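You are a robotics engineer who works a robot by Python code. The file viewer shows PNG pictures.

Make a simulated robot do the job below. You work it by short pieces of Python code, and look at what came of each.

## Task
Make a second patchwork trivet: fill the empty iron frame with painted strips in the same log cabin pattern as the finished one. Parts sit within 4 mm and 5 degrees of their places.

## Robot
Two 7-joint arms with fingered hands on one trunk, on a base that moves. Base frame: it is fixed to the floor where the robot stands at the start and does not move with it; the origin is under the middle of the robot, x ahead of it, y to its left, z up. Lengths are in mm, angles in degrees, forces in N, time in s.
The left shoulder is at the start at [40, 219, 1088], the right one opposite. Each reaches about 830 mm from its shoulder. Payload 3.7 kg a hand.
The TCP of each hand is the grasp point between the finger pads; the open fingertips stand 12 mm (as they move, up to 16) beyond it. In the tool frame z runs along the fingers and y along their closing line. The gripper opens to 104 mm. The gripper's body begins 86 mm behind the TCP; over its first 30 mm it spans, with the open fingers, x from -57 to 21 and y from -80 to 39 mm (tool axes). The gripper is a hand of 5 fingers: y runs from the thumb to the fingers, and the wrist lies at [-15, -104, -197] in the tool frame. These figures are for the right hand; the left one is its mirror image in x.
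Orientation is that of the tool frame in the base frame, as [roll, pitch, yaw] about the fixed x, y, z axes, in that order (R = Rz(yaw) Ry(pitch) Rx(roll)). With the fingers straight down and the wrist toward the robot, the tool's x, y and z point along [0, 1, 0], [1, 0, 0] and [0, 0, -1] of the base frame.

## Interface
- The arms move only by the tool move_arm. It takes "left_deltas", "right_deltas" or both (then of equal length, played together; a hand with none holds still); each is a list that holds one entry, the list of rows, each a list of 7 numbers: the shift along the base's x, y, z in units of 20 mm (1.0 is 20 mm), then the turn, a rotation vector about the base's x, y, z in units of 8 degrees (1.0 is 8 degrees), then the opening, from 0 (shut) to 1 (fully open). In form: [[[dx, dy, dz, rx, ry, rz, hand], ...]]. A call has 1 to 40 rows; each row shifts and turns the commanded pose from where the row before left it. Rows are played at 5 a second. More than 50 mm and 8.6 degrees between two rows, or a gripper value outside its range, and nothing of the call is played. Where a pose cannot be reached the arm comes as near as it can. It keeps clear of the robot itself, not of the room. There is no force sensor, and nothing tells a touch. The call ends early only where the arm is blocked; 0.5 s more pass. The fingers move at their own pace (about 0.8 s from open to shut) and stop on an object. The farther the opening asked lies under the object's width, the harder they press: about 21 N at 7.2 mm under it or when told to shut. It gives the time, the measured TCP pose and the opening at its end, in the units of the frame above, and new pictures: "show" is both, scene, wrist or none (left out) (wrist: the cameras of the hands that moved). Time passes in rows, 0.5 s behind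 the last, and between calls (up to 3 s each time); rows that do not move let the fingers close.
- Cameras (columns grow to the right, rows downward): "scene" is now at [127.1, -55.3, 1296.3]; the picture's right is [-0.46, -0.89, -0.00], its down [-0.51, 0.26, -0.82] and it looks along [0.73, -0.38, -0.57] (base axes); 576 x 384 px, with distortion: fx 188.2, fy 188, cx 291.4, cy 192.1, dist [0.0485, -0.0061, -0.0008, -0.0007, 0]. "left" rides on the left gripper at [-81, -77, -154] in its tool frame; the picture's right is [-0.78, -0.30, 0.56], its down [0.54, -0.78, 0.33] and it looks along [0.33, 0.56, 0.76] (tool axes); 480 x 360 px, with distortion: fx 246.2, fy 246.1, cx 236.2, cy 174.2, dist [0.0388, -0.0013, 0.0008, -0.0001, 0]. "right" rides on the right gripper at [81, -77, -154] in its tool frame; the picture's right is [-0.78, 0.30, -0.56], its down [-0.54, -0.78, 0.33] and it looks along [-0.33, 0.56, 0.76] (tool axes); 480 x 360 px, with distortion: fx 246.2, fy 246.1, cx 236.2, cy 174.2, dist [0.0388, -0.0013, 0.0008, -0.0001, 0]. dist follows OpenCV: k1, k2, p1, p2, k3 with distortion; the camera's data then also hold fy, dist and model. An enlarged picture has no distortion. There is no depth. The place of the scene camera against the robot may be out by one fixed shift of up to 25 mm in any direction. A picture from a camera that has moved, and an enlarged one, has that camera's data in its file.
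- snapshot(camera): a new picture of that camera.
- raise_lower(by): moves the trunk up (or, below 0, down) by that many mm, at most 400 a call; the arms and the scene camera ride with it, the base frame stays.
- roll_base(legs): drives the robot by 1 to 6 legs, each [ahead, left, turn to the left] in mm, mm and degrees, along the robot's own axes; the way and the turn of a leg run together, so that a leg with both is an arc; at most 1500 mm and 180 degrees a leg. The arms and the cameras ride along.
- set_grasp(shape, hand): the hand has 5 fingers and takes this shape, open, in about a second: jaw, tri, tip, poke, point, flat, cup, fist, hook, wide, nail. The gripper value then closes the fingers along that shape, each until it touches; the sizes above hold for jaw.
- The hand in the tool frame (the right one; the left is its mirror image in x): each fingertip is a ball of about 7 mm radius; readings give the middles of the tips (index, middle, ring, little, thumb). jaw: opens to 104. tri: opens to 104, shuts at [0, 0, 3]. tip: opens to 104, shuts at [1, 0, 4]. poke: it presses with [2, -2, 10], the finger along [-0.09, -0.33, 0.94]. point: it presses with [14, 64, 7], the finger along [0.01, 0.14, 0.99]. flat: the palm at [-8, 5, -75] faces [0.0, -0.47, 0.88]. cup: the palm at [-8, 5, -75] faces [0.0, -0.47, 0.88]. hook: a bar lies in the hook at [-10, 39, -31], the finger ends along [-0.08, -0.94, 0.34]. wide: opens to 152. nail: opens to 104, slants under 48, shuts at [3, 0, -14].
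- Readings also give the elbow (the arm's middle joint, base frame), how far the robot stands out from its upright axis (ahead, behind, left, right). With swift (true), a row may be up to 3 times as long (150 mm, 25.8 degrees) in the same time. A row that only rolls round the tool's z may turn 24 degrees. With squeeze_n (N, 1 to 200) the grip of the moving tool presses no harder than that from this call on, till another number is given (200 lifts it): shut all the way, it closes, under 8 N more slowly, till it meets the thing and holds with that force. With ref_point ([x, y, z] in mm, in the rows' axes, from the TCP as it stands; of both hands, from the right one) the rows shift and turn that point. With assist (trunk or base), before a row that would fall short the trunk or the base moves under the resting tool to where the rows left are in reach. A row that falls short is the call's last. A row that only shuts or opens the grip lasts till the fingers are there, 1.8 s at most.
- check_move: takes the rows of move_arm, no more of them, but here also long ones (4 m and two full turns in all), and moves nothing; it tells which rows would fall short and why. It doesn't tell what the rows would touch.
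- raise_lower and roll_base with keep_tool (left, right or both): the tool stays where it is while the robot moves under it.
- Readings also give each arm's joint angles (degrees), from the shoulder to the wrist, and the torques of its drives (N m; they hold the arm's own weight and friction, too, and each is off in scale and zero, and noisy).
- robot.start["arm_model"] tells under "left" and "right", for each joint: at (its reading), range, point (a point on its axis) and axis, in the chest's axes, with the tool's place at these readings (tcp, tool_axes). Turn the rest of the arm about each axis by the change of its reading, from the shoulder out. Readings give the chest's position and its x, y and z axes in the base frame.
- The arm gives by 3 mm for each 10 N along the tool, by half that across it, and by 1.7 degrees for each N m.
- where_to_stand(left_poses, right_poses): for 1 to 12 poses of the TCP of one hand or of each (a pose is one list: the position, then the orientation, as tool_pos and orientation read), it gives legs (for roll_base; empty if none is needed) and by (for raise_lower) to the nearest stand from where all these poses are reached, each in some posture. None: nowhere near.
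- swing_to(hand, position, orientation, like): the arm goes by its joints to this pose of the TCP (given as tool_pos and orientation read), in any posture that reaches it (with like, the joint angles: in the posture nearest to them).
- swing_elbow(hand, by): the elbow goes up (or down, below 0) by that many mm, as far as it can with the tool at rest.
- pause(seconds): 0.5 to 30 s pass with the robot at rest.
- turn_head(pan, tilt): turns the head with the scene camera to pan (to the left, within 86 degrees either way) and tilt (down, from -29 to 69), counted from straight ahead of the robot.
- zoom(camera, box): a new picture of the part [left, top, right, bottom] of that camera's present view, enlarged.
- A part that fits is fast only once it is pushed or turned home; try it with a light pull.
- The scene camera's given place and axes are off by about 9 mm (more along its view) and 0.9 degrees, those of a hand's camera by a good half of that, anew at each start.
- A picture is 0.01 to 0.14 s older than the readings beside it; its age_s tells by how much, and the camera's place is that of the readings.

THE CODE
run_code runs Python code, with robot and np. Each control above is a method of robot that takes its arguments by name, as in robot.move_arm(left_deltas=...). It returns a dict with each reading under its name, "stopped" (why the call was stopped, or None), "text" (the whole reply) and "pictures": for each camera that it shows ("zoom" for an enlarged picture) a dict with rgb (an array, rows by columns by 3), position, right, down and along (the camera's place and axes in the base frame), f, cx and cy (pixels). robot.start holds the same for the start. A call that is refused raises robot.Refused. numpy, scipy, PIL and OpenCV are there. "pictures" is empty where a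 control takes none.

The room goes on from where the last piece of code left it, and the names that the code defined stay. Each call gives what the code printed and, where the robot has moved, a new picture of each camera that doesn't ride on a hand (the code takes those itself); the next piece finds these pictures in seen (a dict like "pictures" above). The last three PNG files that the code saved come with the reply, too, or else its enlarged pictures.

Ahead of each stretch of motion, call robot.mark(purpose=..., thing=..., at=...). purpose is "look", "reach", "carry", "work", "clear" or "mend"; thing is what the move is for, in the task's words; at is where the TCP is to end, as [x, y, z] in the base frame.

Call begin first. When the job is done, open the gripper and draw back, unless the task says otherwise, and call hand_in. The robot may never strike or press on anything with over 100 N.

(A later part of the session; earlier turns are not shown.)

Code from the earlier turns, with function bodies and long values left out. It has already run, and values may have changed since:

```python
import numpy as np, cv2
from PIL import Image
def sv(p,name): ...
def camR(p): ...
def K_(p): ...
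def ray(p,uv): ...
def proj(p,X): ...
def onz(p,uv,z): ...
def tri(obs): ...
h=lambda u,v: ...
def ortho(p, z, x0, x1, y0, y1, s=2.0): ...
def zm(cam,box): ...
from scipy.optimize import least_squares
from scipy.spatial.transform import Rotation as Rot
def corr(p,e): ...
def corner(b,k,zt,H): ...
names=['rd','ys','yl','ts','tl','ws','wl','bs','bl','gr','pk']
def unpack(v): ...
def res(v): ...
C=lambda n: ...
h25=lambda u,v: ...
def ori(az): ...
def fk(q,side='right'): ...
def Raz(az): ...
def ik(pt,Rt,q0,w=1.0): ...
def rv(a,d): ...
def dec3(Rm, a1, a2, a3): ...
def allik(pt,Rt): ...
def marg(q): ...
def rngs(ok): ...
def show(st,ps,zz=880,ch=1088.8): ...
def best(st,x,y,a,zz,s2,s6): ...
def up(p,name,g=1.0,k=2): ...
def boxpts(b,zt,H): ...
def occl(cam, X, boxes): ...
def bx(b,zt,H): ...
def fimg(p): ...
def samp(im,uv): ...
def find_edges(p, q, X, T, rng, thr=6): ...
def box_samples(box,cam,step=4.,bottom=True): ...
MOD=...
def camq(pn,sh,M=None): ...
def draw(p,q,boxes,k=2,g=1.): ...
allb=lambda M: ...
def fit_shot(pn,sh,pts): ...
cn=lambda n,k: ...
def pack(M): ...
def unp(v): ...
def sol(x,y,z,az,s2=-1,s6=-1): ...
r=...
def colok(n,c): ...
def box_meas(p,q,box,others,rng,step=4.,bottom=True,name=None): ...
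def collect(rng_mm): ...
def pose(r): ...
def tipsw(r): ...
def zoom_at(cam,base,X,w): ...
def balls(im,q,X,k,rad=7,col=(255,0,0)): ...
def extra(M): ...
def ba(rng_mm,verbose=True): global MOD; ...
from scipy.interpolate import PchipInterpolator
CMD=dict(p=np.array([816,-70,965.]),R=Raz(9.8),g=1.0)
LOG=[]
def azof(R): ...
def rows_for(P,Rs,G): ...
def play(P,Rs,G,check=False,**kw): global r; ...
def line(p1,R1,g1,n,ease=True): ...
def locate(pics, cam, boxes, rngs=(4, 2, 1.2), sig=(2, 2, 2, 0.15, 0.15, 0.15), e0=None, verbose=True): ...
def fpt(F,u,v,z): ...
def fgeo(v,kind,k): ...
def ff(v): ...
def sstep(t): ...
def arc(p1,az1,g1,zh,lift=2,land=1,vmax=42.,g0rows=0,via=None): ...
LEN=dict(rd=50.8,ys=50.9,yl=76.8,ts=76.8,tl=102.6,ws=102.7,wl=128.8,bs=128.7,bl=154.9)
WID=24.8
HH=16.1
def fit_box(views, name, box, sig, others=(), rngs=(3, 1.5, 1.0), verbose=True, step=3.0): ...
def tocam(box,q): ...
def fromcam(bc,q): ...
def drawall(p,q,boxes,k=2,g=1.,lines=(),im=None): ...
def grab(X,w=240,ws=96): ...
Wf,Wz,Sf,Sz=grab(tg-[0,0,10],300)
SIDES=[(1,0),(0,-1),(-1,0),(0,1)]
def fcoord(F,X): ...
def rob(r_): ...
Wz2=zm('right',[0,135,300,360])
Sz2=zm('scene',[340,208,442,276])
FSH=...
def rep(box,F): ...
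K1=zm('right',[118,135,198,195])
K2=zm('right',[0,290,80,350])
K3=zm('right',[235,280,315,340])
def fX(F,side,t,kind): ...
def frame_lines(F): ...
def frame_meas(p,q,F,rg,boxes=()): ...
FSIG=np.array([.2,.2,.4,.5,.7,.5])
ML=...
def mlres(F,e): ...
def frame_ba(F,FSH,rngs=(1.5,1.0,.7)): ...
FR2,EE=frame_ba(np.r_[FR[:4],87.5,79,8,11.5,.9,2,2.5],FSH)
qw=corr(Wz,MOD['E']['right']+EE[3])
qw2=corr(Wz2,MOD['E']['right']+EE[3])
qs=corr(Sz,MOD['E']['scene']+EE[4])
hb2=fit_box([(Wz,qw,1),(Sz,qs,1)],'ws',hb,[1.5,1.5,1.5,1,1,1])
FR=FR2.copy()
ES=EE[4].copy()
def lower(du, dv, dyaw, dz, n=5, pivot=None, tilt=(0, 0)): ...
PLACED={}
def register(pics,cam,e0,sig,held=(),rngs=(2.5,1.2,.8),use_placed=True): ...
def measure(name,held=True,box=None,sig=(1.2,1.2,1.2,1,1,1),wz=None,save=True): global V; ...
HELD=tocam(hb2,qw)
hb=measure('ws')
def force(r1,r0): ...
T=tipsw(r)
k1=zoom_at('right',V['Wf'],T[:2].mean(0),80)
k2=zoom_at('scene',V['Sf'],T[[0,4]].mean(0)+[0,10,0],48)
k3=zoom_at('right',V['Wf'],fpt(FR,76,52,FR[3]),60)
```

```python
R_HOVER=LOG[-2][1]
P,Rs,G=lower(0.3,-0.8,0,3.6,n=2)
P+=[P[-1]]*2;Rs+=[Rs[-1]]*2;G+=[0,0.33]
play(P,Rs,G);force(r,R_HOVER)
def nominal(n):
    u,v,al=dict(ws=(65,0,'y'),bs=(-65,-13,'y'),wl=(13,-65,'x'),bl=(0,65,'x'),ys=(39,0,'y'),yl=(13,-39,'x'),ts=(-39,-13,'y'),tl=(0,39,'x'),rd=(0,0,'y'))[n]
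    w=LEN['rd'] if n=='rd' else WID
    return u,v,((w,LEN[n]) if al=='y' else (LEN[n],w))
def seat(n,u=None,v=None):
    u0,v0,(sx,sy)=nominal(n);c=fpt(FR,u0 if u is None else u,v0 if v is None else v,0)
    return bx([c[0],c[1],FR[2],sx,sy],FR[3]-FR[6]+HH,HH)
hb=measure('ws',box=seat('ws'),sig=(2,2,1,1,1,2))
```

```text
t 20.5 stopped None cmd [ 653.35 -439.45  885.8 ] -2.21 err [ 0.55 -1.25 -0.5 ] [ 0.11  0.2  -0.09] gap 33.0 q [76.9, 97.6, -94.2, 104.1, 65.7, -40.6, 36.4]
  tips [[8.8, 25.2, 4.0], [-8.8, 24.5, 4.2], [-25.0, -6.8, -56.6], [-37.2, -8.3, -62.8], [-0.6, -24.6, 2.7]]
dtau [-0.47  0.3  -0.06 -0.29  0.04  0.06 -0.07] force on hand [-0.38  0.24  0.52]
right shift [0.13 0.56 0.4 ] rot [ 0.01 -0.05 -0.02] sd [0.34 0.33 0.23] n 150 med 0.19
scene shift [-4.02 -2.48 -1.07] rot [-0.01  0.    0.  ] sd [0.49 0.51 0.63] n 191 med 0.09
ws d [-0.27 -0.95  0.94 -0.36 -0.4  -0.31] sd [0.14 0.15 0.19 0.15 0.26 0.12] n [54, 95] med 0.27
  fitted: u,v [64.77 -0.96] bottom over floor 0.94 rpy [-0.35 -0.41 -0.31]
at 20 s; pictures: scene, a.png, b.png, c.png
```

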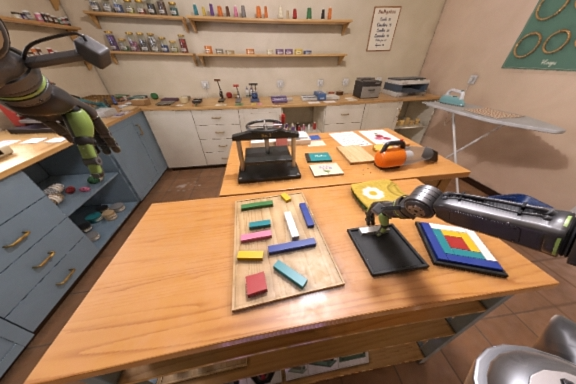

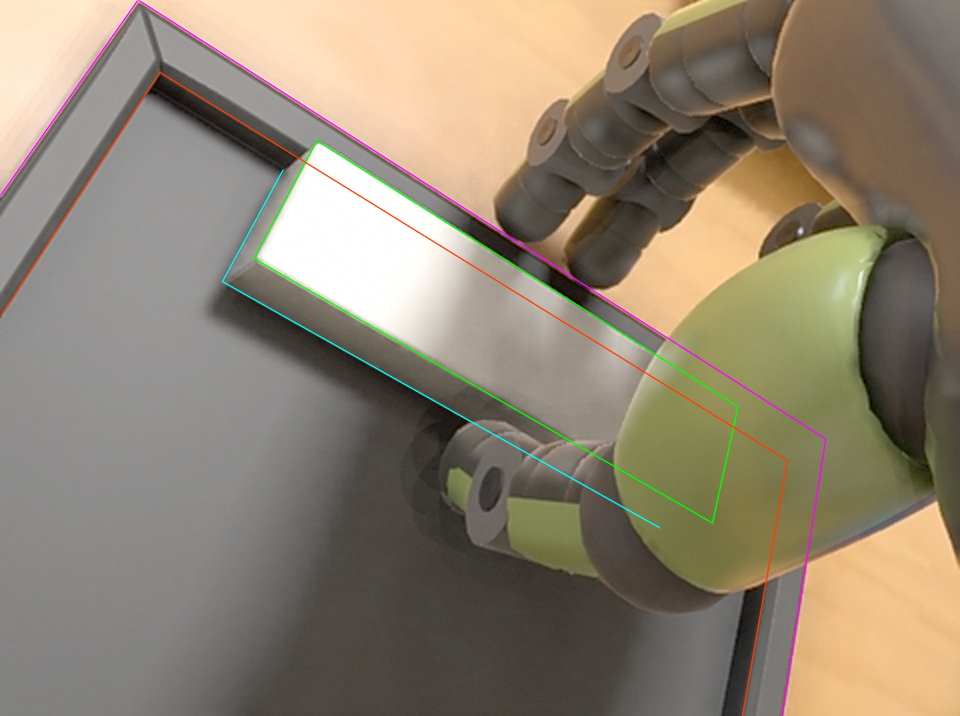

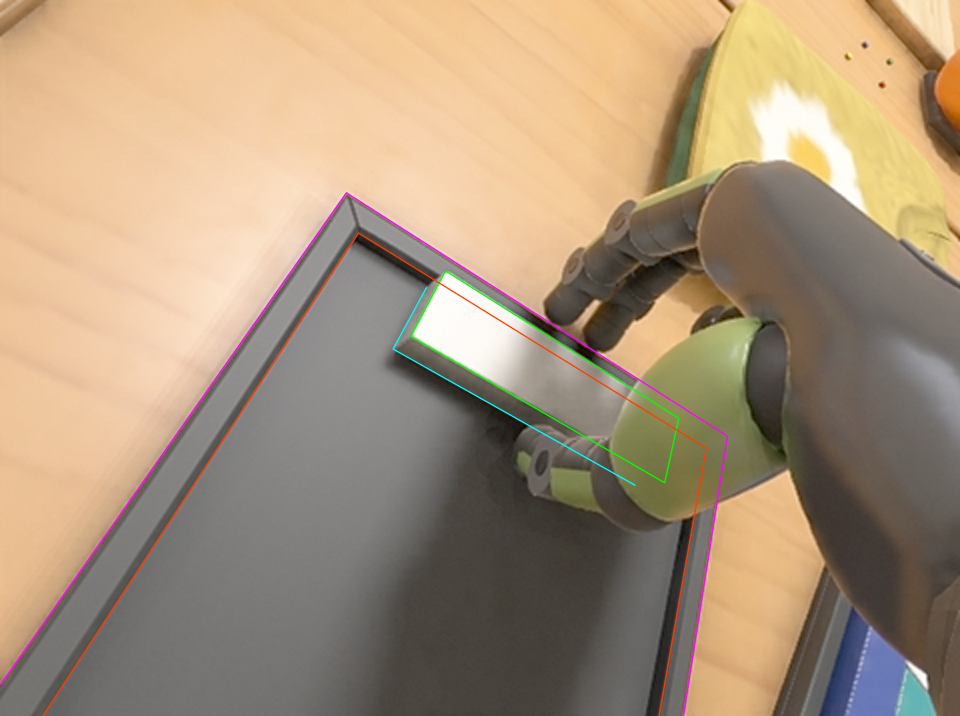

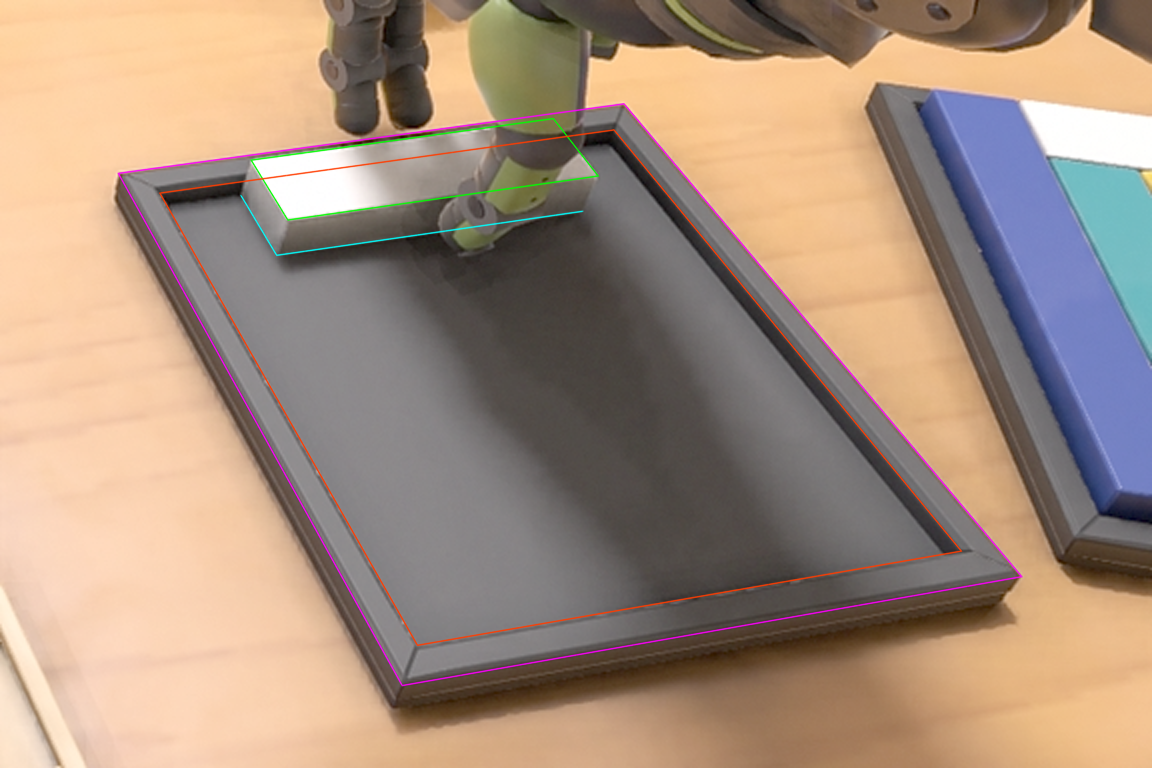

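```python
T=tipsw(r);k1=zoom_at('right',V['Wf'],T[[0,1,4]].mean(0)-[8,0,0],110);k2=zoom_at('scene',V['Sf'],T[[0,1,4]].mean(0)-[4,0,0],40)
q1,q2=corr(k1,MOD['E']['right']+V['ew']),corr(k2,MOD['E']['scene']+V['es'])
Image.fromarray(balls(drawall(k1,q1,[],2,.5),q1,T[[0,1,4]],2,6.3)).save('a.png');Image.fromarray(balls(drawall(k2,q2,[],2,.5),q2,T[[0,1,4]],2,6.3)).save('b.png')
print(T,CMD['p'],pose(r)[0])
```

```text
[[ 679.42 -432.91  881.23]
 [ 678.01 -450.47  881.  ]
 [ 646.3  -465.51  941.88]
 [ 644.33 -477.66  948.06]
 [ 629.29 -440.31  882.68]] [ 653.35 -439.45  885.8 ] [ 653.9 -440.7  885.3]
at 20 s; pictures: a.png, b.png
```

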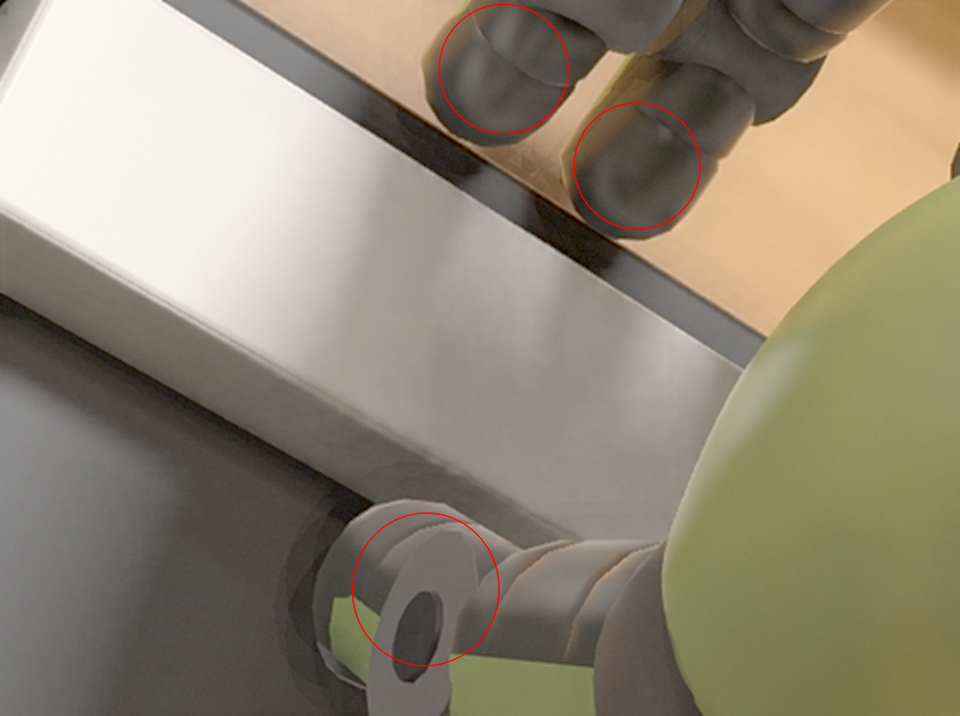

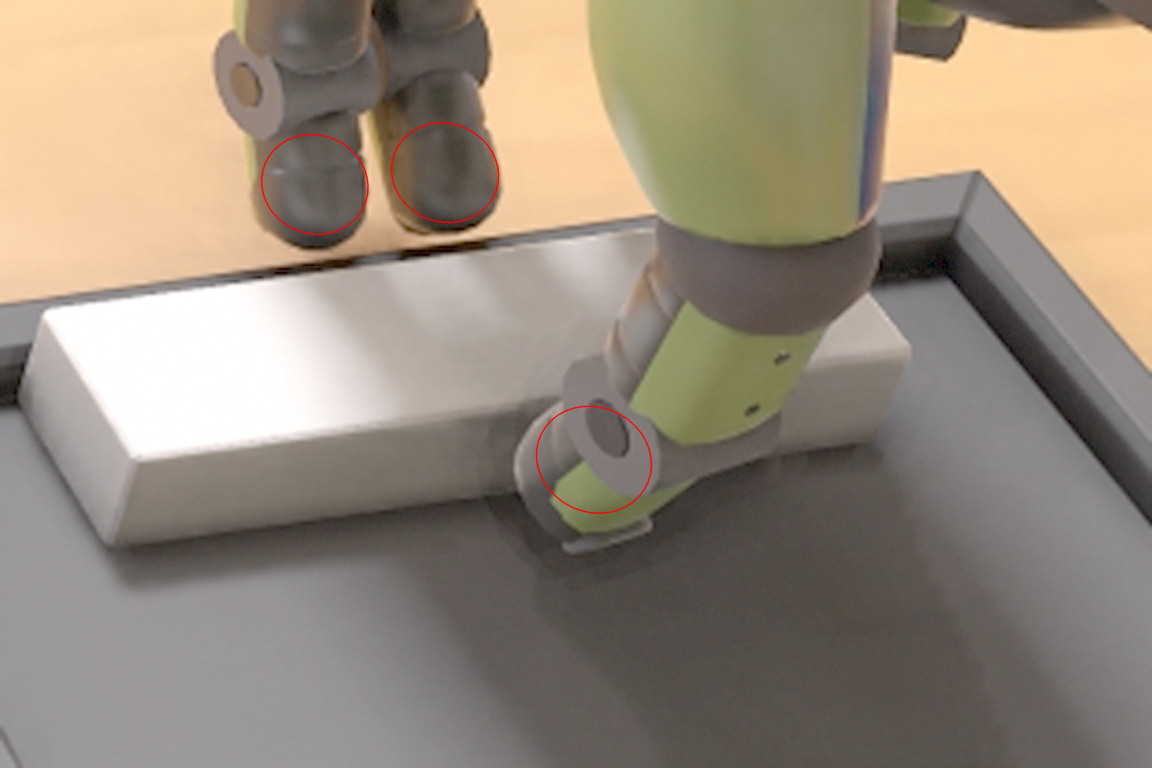

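```python
FR[6]=7.4
PLACED['ws']=fit_box([(V['Wa'],V['qa'],1),(V['Sa'],V['qs'],1)],'ws',seat('ws',64.8,-1),(2,2,.2,.05,.05,2));rep(PLACED['ws'],FR)
def dims(n):
    b=MOD['B'][n];w=LEN['rd'] if n=='rd' else WID
    return (w,LEN[n]) if b[4]>b[3] else (LEN[n],w)
TRAY={n:bx(MOD['B'][n],MOD['zt'],MOD['H']) for n in names if n!='ws'}
def arc(p1,az1,g1,zh,lift=2,land=2,vmax=42.,g0rows=0,via=None,clear=24):
    p0=CMD['p'];p1=np.array(p1,float);az0=azof(CMD['R'])
    d=np.linalg.norm((p1-p0)[:2]);n=int(np.ceil(max(1.5*d/vmax,1.3*abs(az1-az0)/8.0,5)))
    N=lift+n+land;k=np.arange(1,N+1);t=np.clip((k-lift)/n,0,1);s=sstep(t);sa=0.55*s+0.45*t
    kk=[0,1,lift,lift+3,N-land-3,N-land,N-1,N];zz=[p0[2],p0[2]+9,p0[2]+24,zh,zh,p1[2]+clear,p1[2]+clear*.22,p1[2]]
    if kk[4]<=kk[3]: kk[3:5]=[N/2-.01,N/2+.01]
    z=PchipInterpolator(kk,zz)(k)
    P=[np.r_[p0[:2]+(p1-p0)[:2]*a+(0 if via is None else np.array(via)*4*a*(1-a)),b] for a,b in zip(s,z)]
    tilt=Rot.from_matrix(CMD['R']@Raz(az0).T).as_rotvec()
    Rs=[Rot.from_rotvec(tilt*(1-a)).as_matrix()@Raz(az0+(az1-az0)*a) for a in sa]
    return P,Rs,[CMD['g'] if i<g0rows else g1 for i in range(N)]
def safe_play(pl,**kw):
    c=play(*pl,check=True)
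    if 'every row is in reach' not in c['text']: print(c['text']);raise RuntimeError('reach')
    return play(*pl,**kw)
def look_pick(n):
    global V
    Wf=robot.snapshot(camera='right')['pictures']['right'];Sf=robot.snapshot(camera='scene')['pictures']['scene'];bb=TRAY[n]
    Wa=zoom_at('right',Wf,bb[0],220);Wb=zoom_at('right',Wf,bb[0],440);Sa=zoom_at('scene',Sf,bb[0],120)
    return Wf,Sf,Wa,Wb,Sa
def check_pick(n,closed=False):
    global V,HELD
    Wf,Sf,Wa,Wb,Sa=look_pick(n);st={o:TRAY[o] for o in TRAY if (o!=n or not closed)}
    ew=locate([Wb,Wa],'right',st,sig=(1.5,1.5,1.5,.12,.12,.12));es=locate([Sa],'scene',st,e0=ES,sig=(5,5,5,.08,.08,.08),rngs=(2,1.2))
    qa,qb,qs=corr(Wa,MOD['E']['right']+ew),corr(Wb,MOD['E']['right']+ew),corr(Sa,MOD['E']['scene']+es)
    bb=(TRAY[n][0],TRAY[n][1],np.array([*dims(n),HH])/2)
    if closed: bb=fit_box([(Wa,qa,1),(Sa,qs,1)],n,bb,[2,2,.4,.7,.7,2],[TRAY[o] for o in TRAY if o!=n]);HELD=tocam(bb,qa)
    tcp=qa['position']-camR(qa).T@CAMT
    print('true tcp',tcp,'vs cmd',tcp-CMD['p'],'piece in tool',CMD['R'].T@(bb[0]+[0,0,HH/2]-tcp))
    T=tcp+np.array(r['right_fingertips'])@CMD['R'].T;bs_=[bb]+[TRAY[o] for o in TRAY if o!=n]
    Image.fromarray(balls(drawall(Wa,qa,bs_,2,.8),qa,T[[0,1,4]],2)).save('a.png');Image.fromarray(drawall(Wb,qb,bs_,2,.8)).save('b.png');Image.fromarray(drawall(Sa,qs,bs_,2,.8)).save('c.png')
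    V=dict(Wf=Wf,Sf=Sf,Wa=Wa,Sa=Sa,qa=qa,qs=qs,bb=bb,tcp=tcp)
# camera place relative to the TCP, in camera axes (from the registered view just taken, against the fingertips)
qa=V['qa'];CAMT=camR(qa)@(qa['position']-(CMD['p']+pose(r)[0])/2);print(CAMT,CMD['R'].T@(qa['position']-(CMD['p']+pose(r)[0])/2))
b=MOD['B']['bs']
robot.mark(purpose="reach",thing="short blue strip",at=[b[0],b[1],885.2])
safe_play(arc([b[0],b[1],885.2],b[2]+90,0.35,935,g0rows=2))
check_pick('bs')
```

```text
ws d [ 0.07 -0.02  0.08 -0.01 -0.01 -0.08] sd [0.1  0.13 0.14 0.05 0.05 0.08] n [57, 95] med 0.26
u,v [64.87 -1.02] bottom over floor 0.08 rpy [-0.01 -0.01 -0.08]
[  -2.33  -33.3  -195.49] [  83.89  -82.18 -159.81]
t 24.7 stopped None cmd [ 778.49 -227.63  885.2 ] 90.0 err [ 0.01 -2.17 -0.3 ] [-0.2  0.2  0.3] gap 33.9 q [78.4, 44.1, -83.6, 39.3, 123.2, -78.3, -86.9]
  tips [[8.8, 25.2, 4.0], [-8.1, 24.8, 3.0], [-25.6, -6.7, -56.5], [-35.2, -9.1, -60.7], [-0.1, -26.5, 3.2]]
cam shift [-0.22 -1.26 -1.74] rot [ 0.01 -0.09  0.02] n 376 med 0.27
cam shift [-4.19 -2.33 -0.54] rot [ 0.02  0.01 -0.  ] n 536 med 0.16
true tcp [ 779.17 -230.6   885.14] vs cmd [ 0.68 -2.97 -0.06] piece in tool [0.68 2.97 2.87]
at 25 s; pictures: scene, a.png, b.png, c.png
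```

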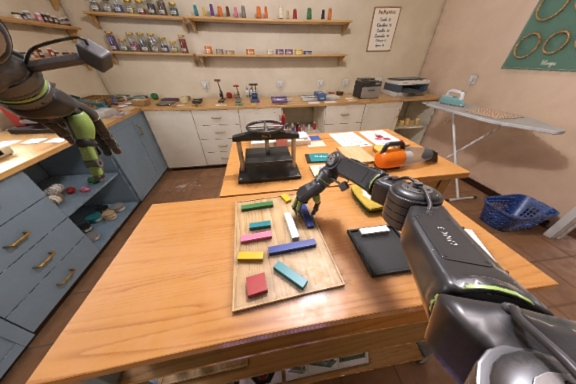

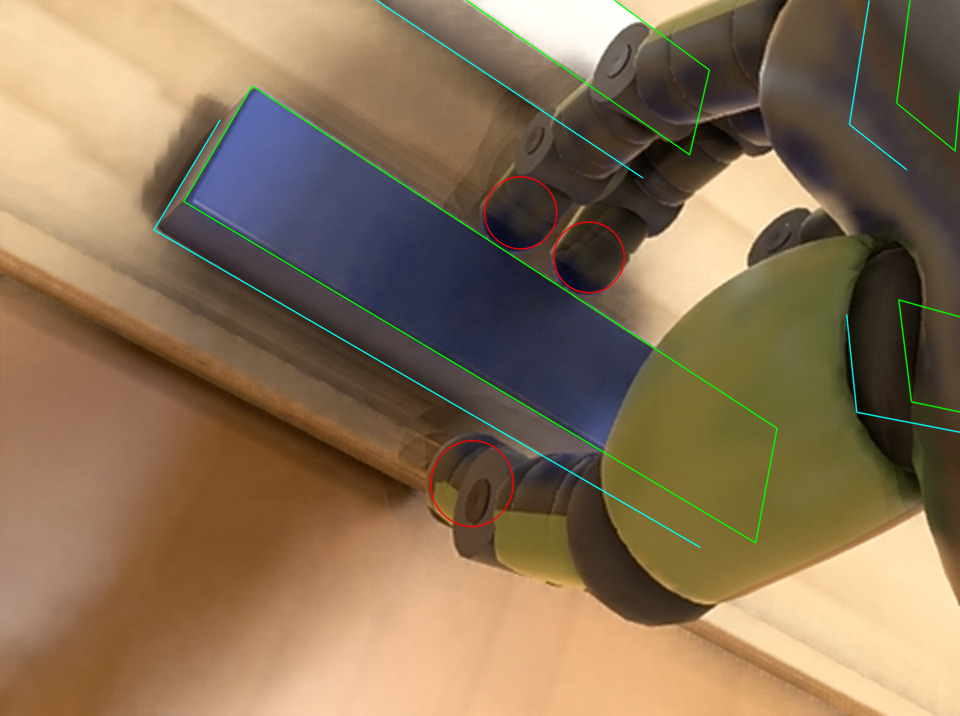

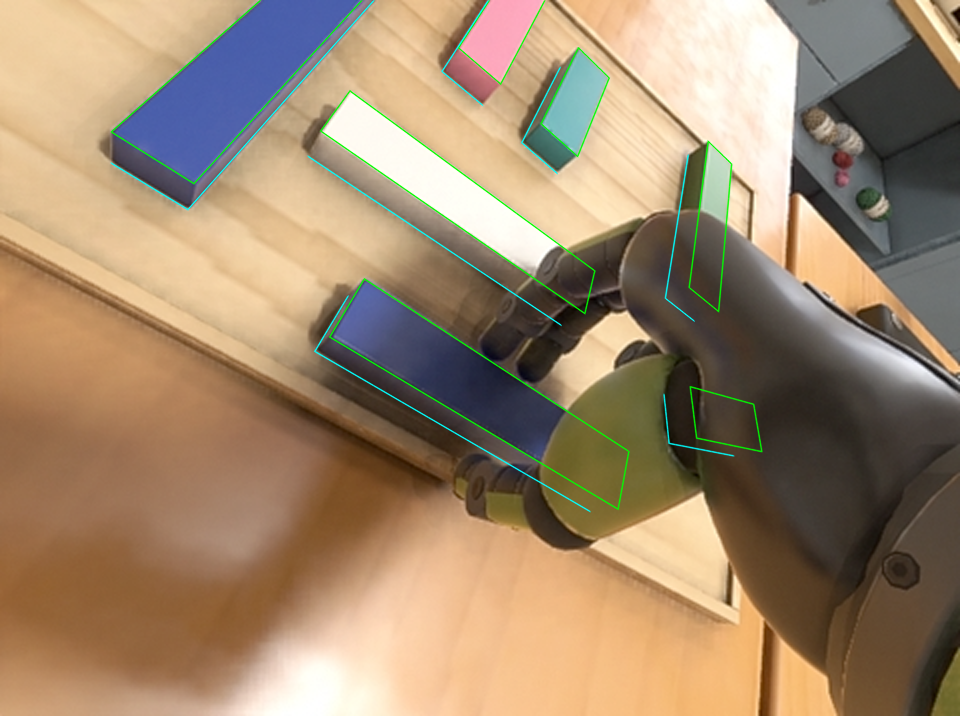

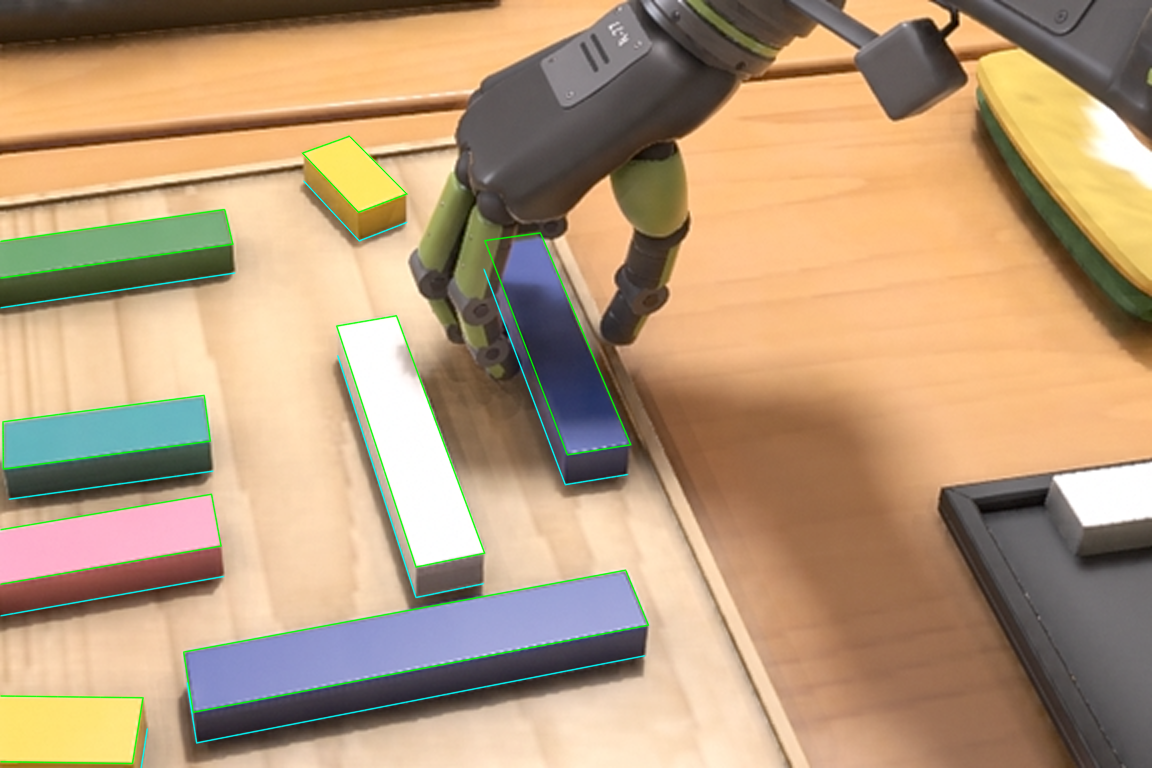

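```python
def close_on(d=(0,0,0)):
    p=CMD['p']+np.array(d,float)
    if np.linalg.norm(d)>0.5: return play([p,p,p],[CMD['R']]*3,[CMD['g'],CMD['g'],0.0],squeeze_n=8)
    return play([CMD['p']],[CMD['R']],[0.0],squeeze_n=8)
close_on([-0.5,2.5,0]);check_pick('bs',True)
```

```text
t 27.0 stopped None cmd [ 777.99 -225.13  885.2 ] 90.0 err [0.11 0.13 1.5 ] [-0.1  0.1  0.1] gap 19.4 q [78.4, 44.0, -83.6, 39.9, 123.0, -77.9, -86.3]
  tips [[9.4, 15.9, 4.0], [-9.0, 17.3, 4.1], [-25.4, -7.2, -63.1], [-35.7, -8.6, -68.1], [0.5, -18.5, 3.3]]
cam shift [ 0.98 -2.85 -1.58] rot [-0.03  0.02  0.04] n 264 med 0.22
cam shift [-4.23 -2.51 -0.77] rot [ 0.04 -0.    0.01] n 434 med 0.13
bs d [ 0.15  0.24  0.35 -0.38  0.17  1.73] sd [0.15 0.04 0.09 0.33 0.1  0.06] n [70, 114] med 0.62
true tcp [ 779.27 -226.95  885.38] vs cmd [ 1.29 -1.82  0.18] piece in tool [ 0.64 -0.44  2.76]
at 27 s; pictures: scene, a.png, b.png, c.png
```

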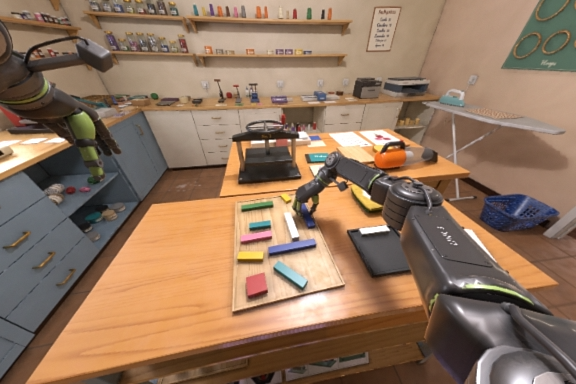

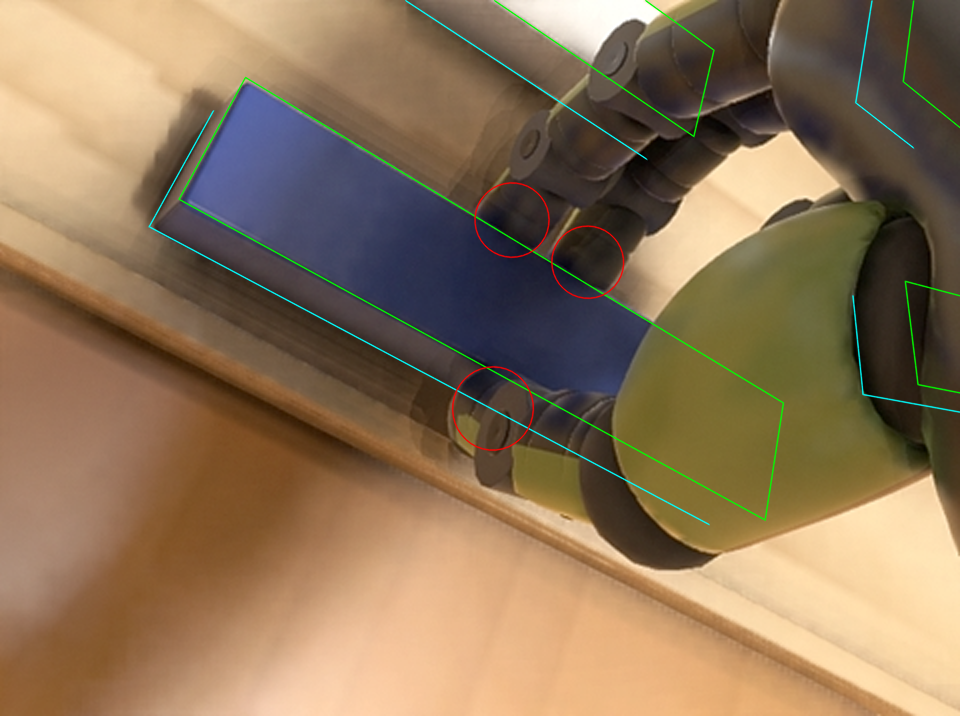

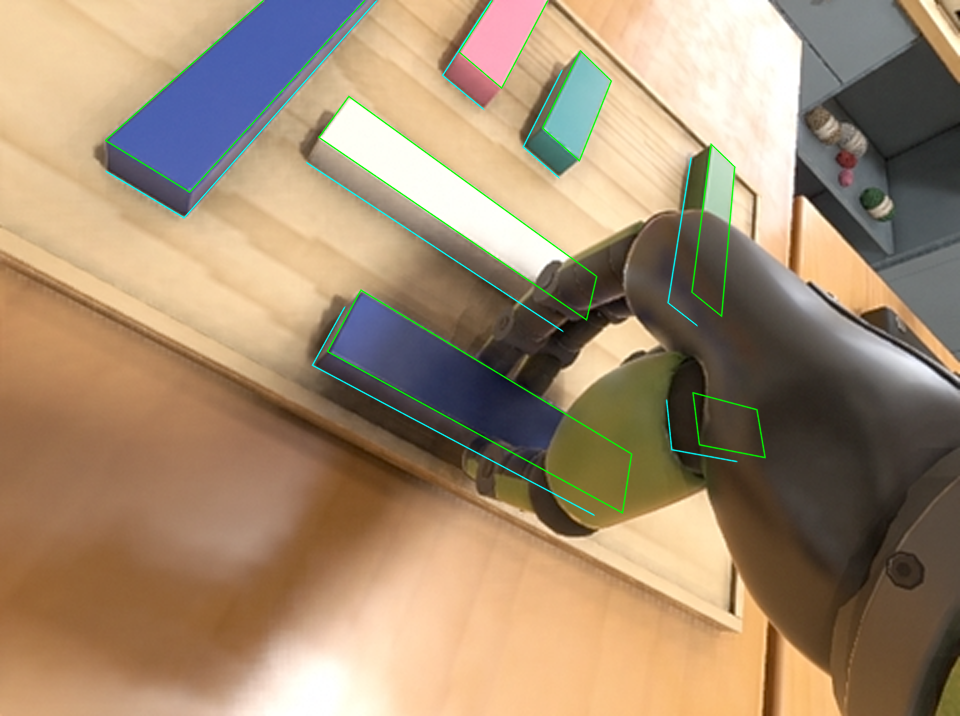

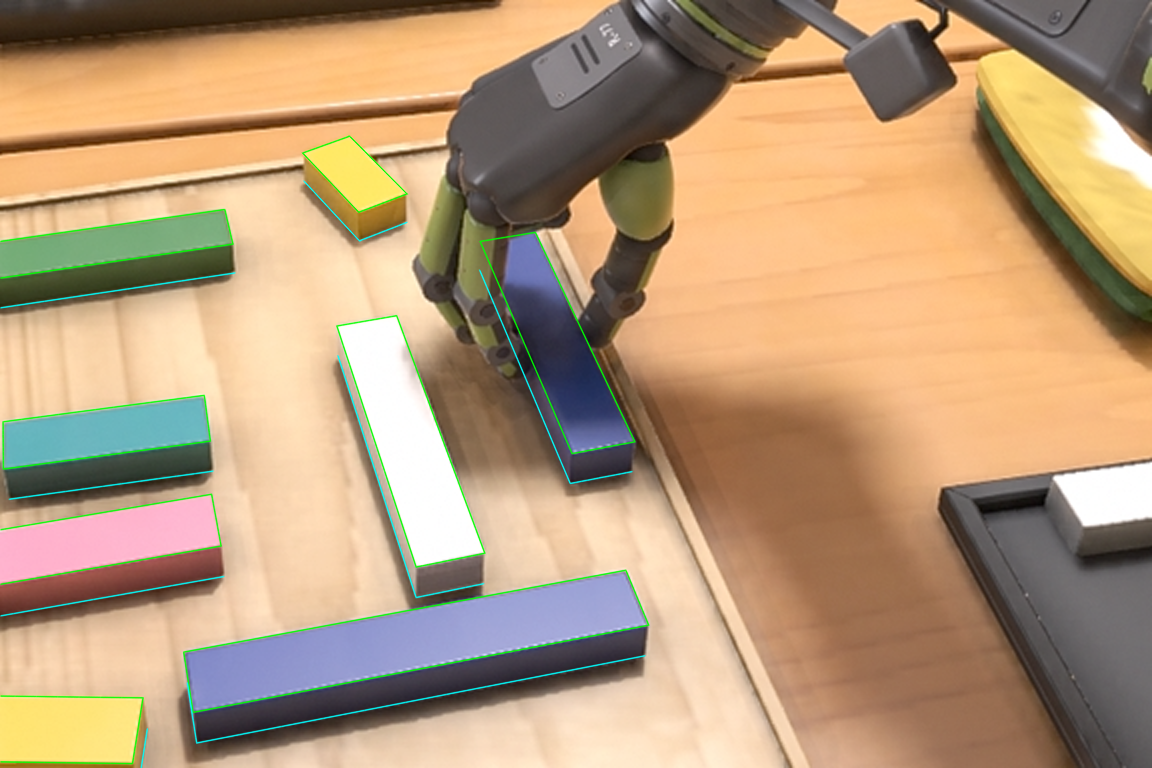

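```python
def in_tool():
    bb=V['bb'];d=CMD['R'].T@(bb[0]-V['tcp']);yaw=Rot.from_matrix(bb[1]).as_euler('xyz',degrees=True)[2]-azof(CMD['R']);return d,(yaw+45)%90-45
def hover_pose(u,v,az,hgt):
    d,yw=in_tool();a=FR[2]+az-yw;c=fpt(FR,u,v,FR[3]-FR[6]+hgt+HH/2);return c-Raz(a)@d,a
p,a=hover_pose(-65,-13,0,14);print(p,a)
robot.mark(purpose="carry",thing="short blue strip",at=[float(p[0]),float(p[1]),885])
safe_play(arc(p,a,0.0,935,land=1,clear=9));R_HOVER=r
hb=measure('bs')
```

```text
[ 523.72 -448.09  896.67] -3.7818574299651178
Traceback (most recent call last):
  File "code42", line 8, in <module>
    safe_play(arc(p,a,0.0,935,land=1,clear=9));R_HOVER=r
              ~~~^^^^^^^^^^^^^^^^^^^^^^^^^^^^
  File "code40", line 14, in arc
    z=PchipInterpolator(kk,zz)(k)
      ~~~~~~~~~~~~~~~~~^^^^^^^
ValueError: `x` must be strictly increasing sequence.
at 27 s; pictures: none, as the robot has not moved
```

```python
def arc(p1,az1,g1,zh,lift=2,land=2,vmax=42.,g0rows=0,via=None,clear=24):
    p0=CMD['p'];p1=np.array(p1,float);az0=azof(CMD['R'])
    d=np.linalg.norm((p1-p0)[:2]);n=int(np.ceil(max(1.5*d/vmax,1.3*abs(az1-az0)/8.0,7)))
    N=lift+n+land;k=np.arange(1,N+1);t=np.clip((k-lift)/n,0,1);s=sstep(t);sa=0.55*s+0.45*t
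    kn={0:p0[2],1:p0[2]+9,lift:p0[2]+24,lift+3:zh,N-land-3:zh,N-1:p1[2]+clear*.22,N-land:p1[2]+clear,N:p1[2]};kk=sorted(kn)
    z=PchipInterpolator(kk,[kn[i] for i in kk])(k)
    P=[np.r_[p0[:2]+(p1-p0)[:2]*a+(0 if via is None else np.array(via)*4*a*(1-a)),b] for a,b in zip(s,z)]
    tilt=Rot.from_matrix(CMD['R']@Raz(az0).T).as_rotvec()
    Rs=[Rot.from_rotvec(tilt*(1-a)).as_matrix()@Raz(az0+(az1-az0)*a) for a in sa]
    return P,Rs,[CMD['g'] if i<g0rows else g1 for i in range(N)]
safe_play(arc(p,a,0.0,935,land=1,clear=7));R_HOVER=r
hb=measure('bs')
```

```text
t 31.3 stopped None cmd [ 523.72 -448.09  896.67] -3.78 err [-0.72 -0.91  1.23] [-0.09  0.11  0.08] gap 18.9 q [83.5, 122.0, -102.0, 126.0, 61.0, -41.2, 35.1]
  tips [[9.5, 16.8, 5.3], [-8.5, 16.5, 3.6], [-25.3, -4.8, -66.1], [-36.8, -4.8, -70.6], [1.4, -19.2, 3.4]]
right shift [-0.49 -0.47 -0.46] rot [ 0.03 -0.03 -0.05] sd [0.36 0.31 0.15] n 170 med 0.29
scene shift [-3.67 -2.47 -1.29] rot [-0.02  0.02 -0.02] sd [0.48 0.5  0.63] n 199 med 0.23
  by grip: u,v [-65.61 -14.21] bottom over floor 14.96 rpy [-0.31 -0.13 -0.12]
bs d [ 0.51 -0.19 -0.32 -0.81  1.74 -1.15] sd [0.13 0.17 0.24 0.12 0.25 0.07] n [80, 104] med 0.48
  fitted: u,v [-65.1  -14.38] bottom over floor 14.64 rpy [-2.02 -1.02 -1.25]
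at 31 s; pictures: scene, a.png, b.png, c.png
```

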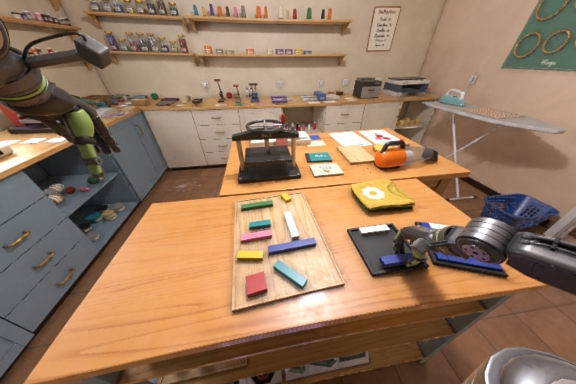

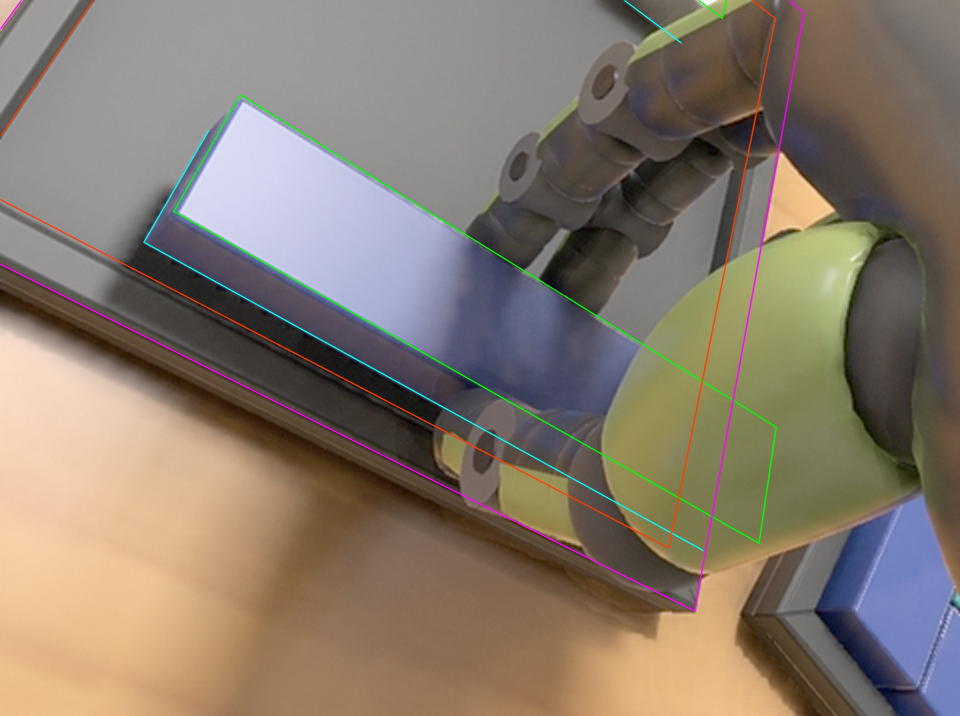

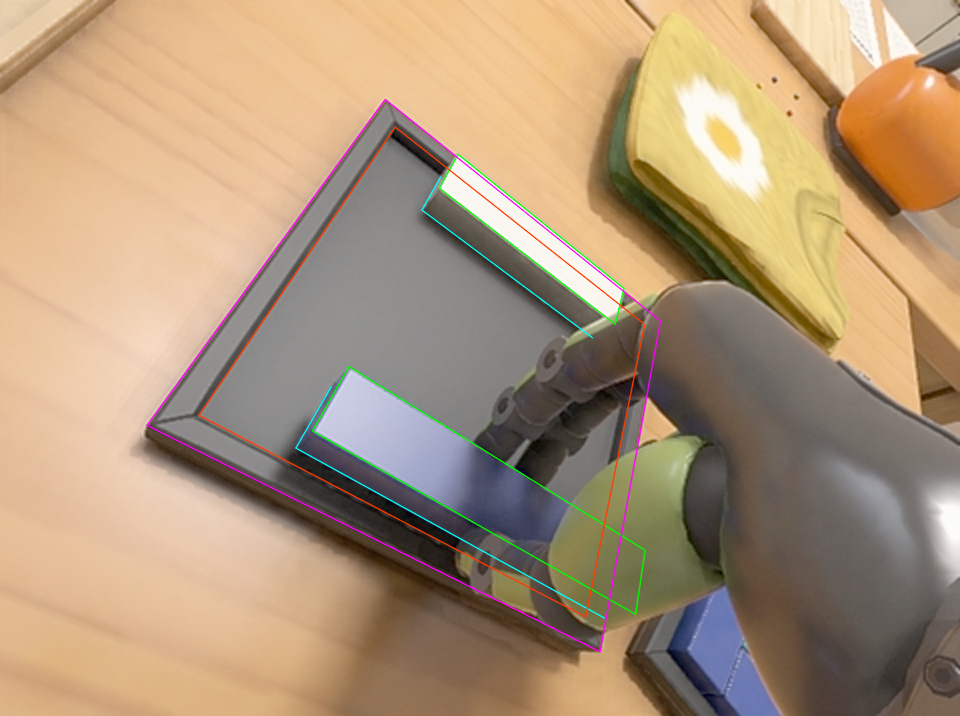

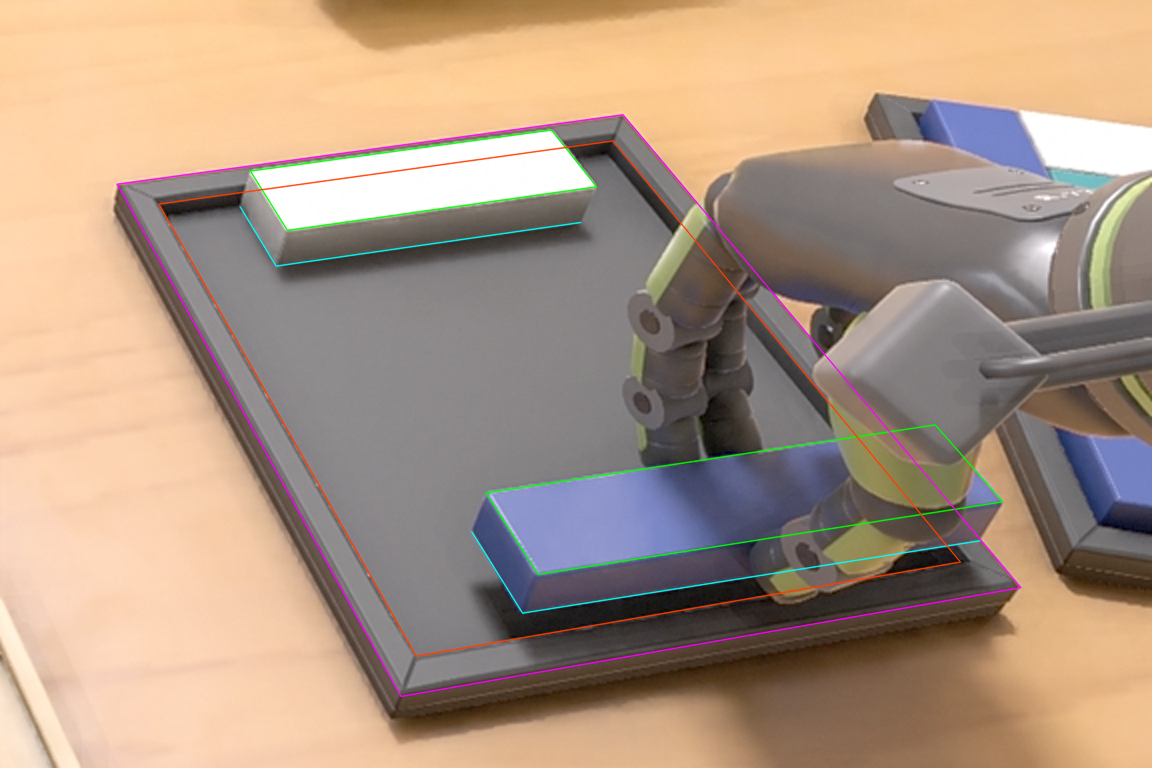

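```python
def rep(box,F):
    c,R,hf=box;fc=fcoord(F,c)[0];Rf=Rot.from_euler('z',-F[2],degrees=True).as_matrix()@R
    yaw=(np.degrees(np.arctan2(Rf[1,0],Rf[0,0]))+45)%90-45;e_=np.array([-np.degrees(Rf[1,2]),np.degrees(Rf[0,2]),yaw])
    print('u,v',fc[:2],'bottom over floor',round(fc[2]-hf[2]-(F[3]-F[6]),2),'tilt u, tilt v, yaw',e_);return fc,e_
def true_tcp(q): return q['position']-camR(q).T@CAMT
def align(tu,tv,dz,n=5,ktilt=(1,1),tyaw=0,side_rows=2.,z_from=0.):
    hb=V['hb'];fc,e_=rep(hb,FR);tcp=true_tcp(V['qa'])
    w=np.radians(Rot.from_euler('z',FR[2],degrees=True).apply([-e_[0]*ktilt[0],-e_[1]*ktilt[1],tyaw-e_[2]]))
    off=hb[0]-tcp;d=fpt(FR,tu,tv,hb[0][2])-hb[0]-(Rot.from_rotvec(w).apply(off)-off);d[2]=0
    k=np.arange(1,n+1);sl=sstep(k/side_rows);sz=sstep((k-z_from)/(n-z_from));print('true tcp - cmd',tcp-CMD['p'],'shift',d,'turn',np.degrees(w))
    return [CMD['p']+d*a+[0,0,dz*b] for a,b in zip(sl,sz)],[Rot.from_rotvec(w*a).as_matrix()@CMD['R'] for a in sl],[CMD['g']]*n
HELD=tocam(hb,V['qa'])
play(*align(-65.2,-13.1,-10.6,ktilt=(1,.5)));force(r,R_HOVER)
hb=measure('bs');print(true_tcp(V['qa'])-CMD['p'])
```

```text
u,v [-65.1  -14.38] bottom over floor 14.64 tilt u, tilt v, yaw [-0.97  2.04 -1.25]
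true tcp - cmd [-0.67 -1.13  0.96] shift [-0.25  1.1   0.  ] turn [ 0.93 -1.05  1.25]
t 32.5 stopped None cmd [ 523.47 -446.99  886.07] -2.54 err [-2.07  0.49  1.43] [-0.19  0.11  0.22] gap 19.2 q [83.5, 122.0, -104.7, 125.3, 60.2, -37.3, 34.4]
  tips [[9.5, 16.8, 5.3], [-8.5, 16.5, 3.6], [-25.3, -4.8, -66.1], [-36.8, -4.8, -70.6], [-0.3, -19.5, 2.7]]
dtau [ 0.82  0.24  0.   -0.64  0.    0.12 -0.01] force on hand [-1.3   0.42  0.73]
right shift [-0.04  0.32  0.54] rot [0.01 0.06 0.08] sd [0.38 0.3  0.19] n 147 med 0.32
scene shift [-3.76 -2.52 -1.11] rot [-0.02  0.01 -0.02] sd [0.49 0.52 0.62] n 197 med 0.26
  by grip: u,v [-66.04 -11.75] bottom over floor 4.9 tilt u, tilt v, yaw [-0.03  1.09  0.04]
bs d [ 0.65 -1.24  0.21 -0.67 -0.34  0.23] sd [0.34 0.25 0.6  0.39 0.32 0.24] n [55, 77] med 0.7
  fitted: u,v [-65.34 -12.96] bottom over floor 5.1 tilt u, tilt v, yaw [-0.68  0.72  0.27]
[-1.44  0.25  1.81]
at 33 s; pictures: scene, a.png, b.png, c.png
```

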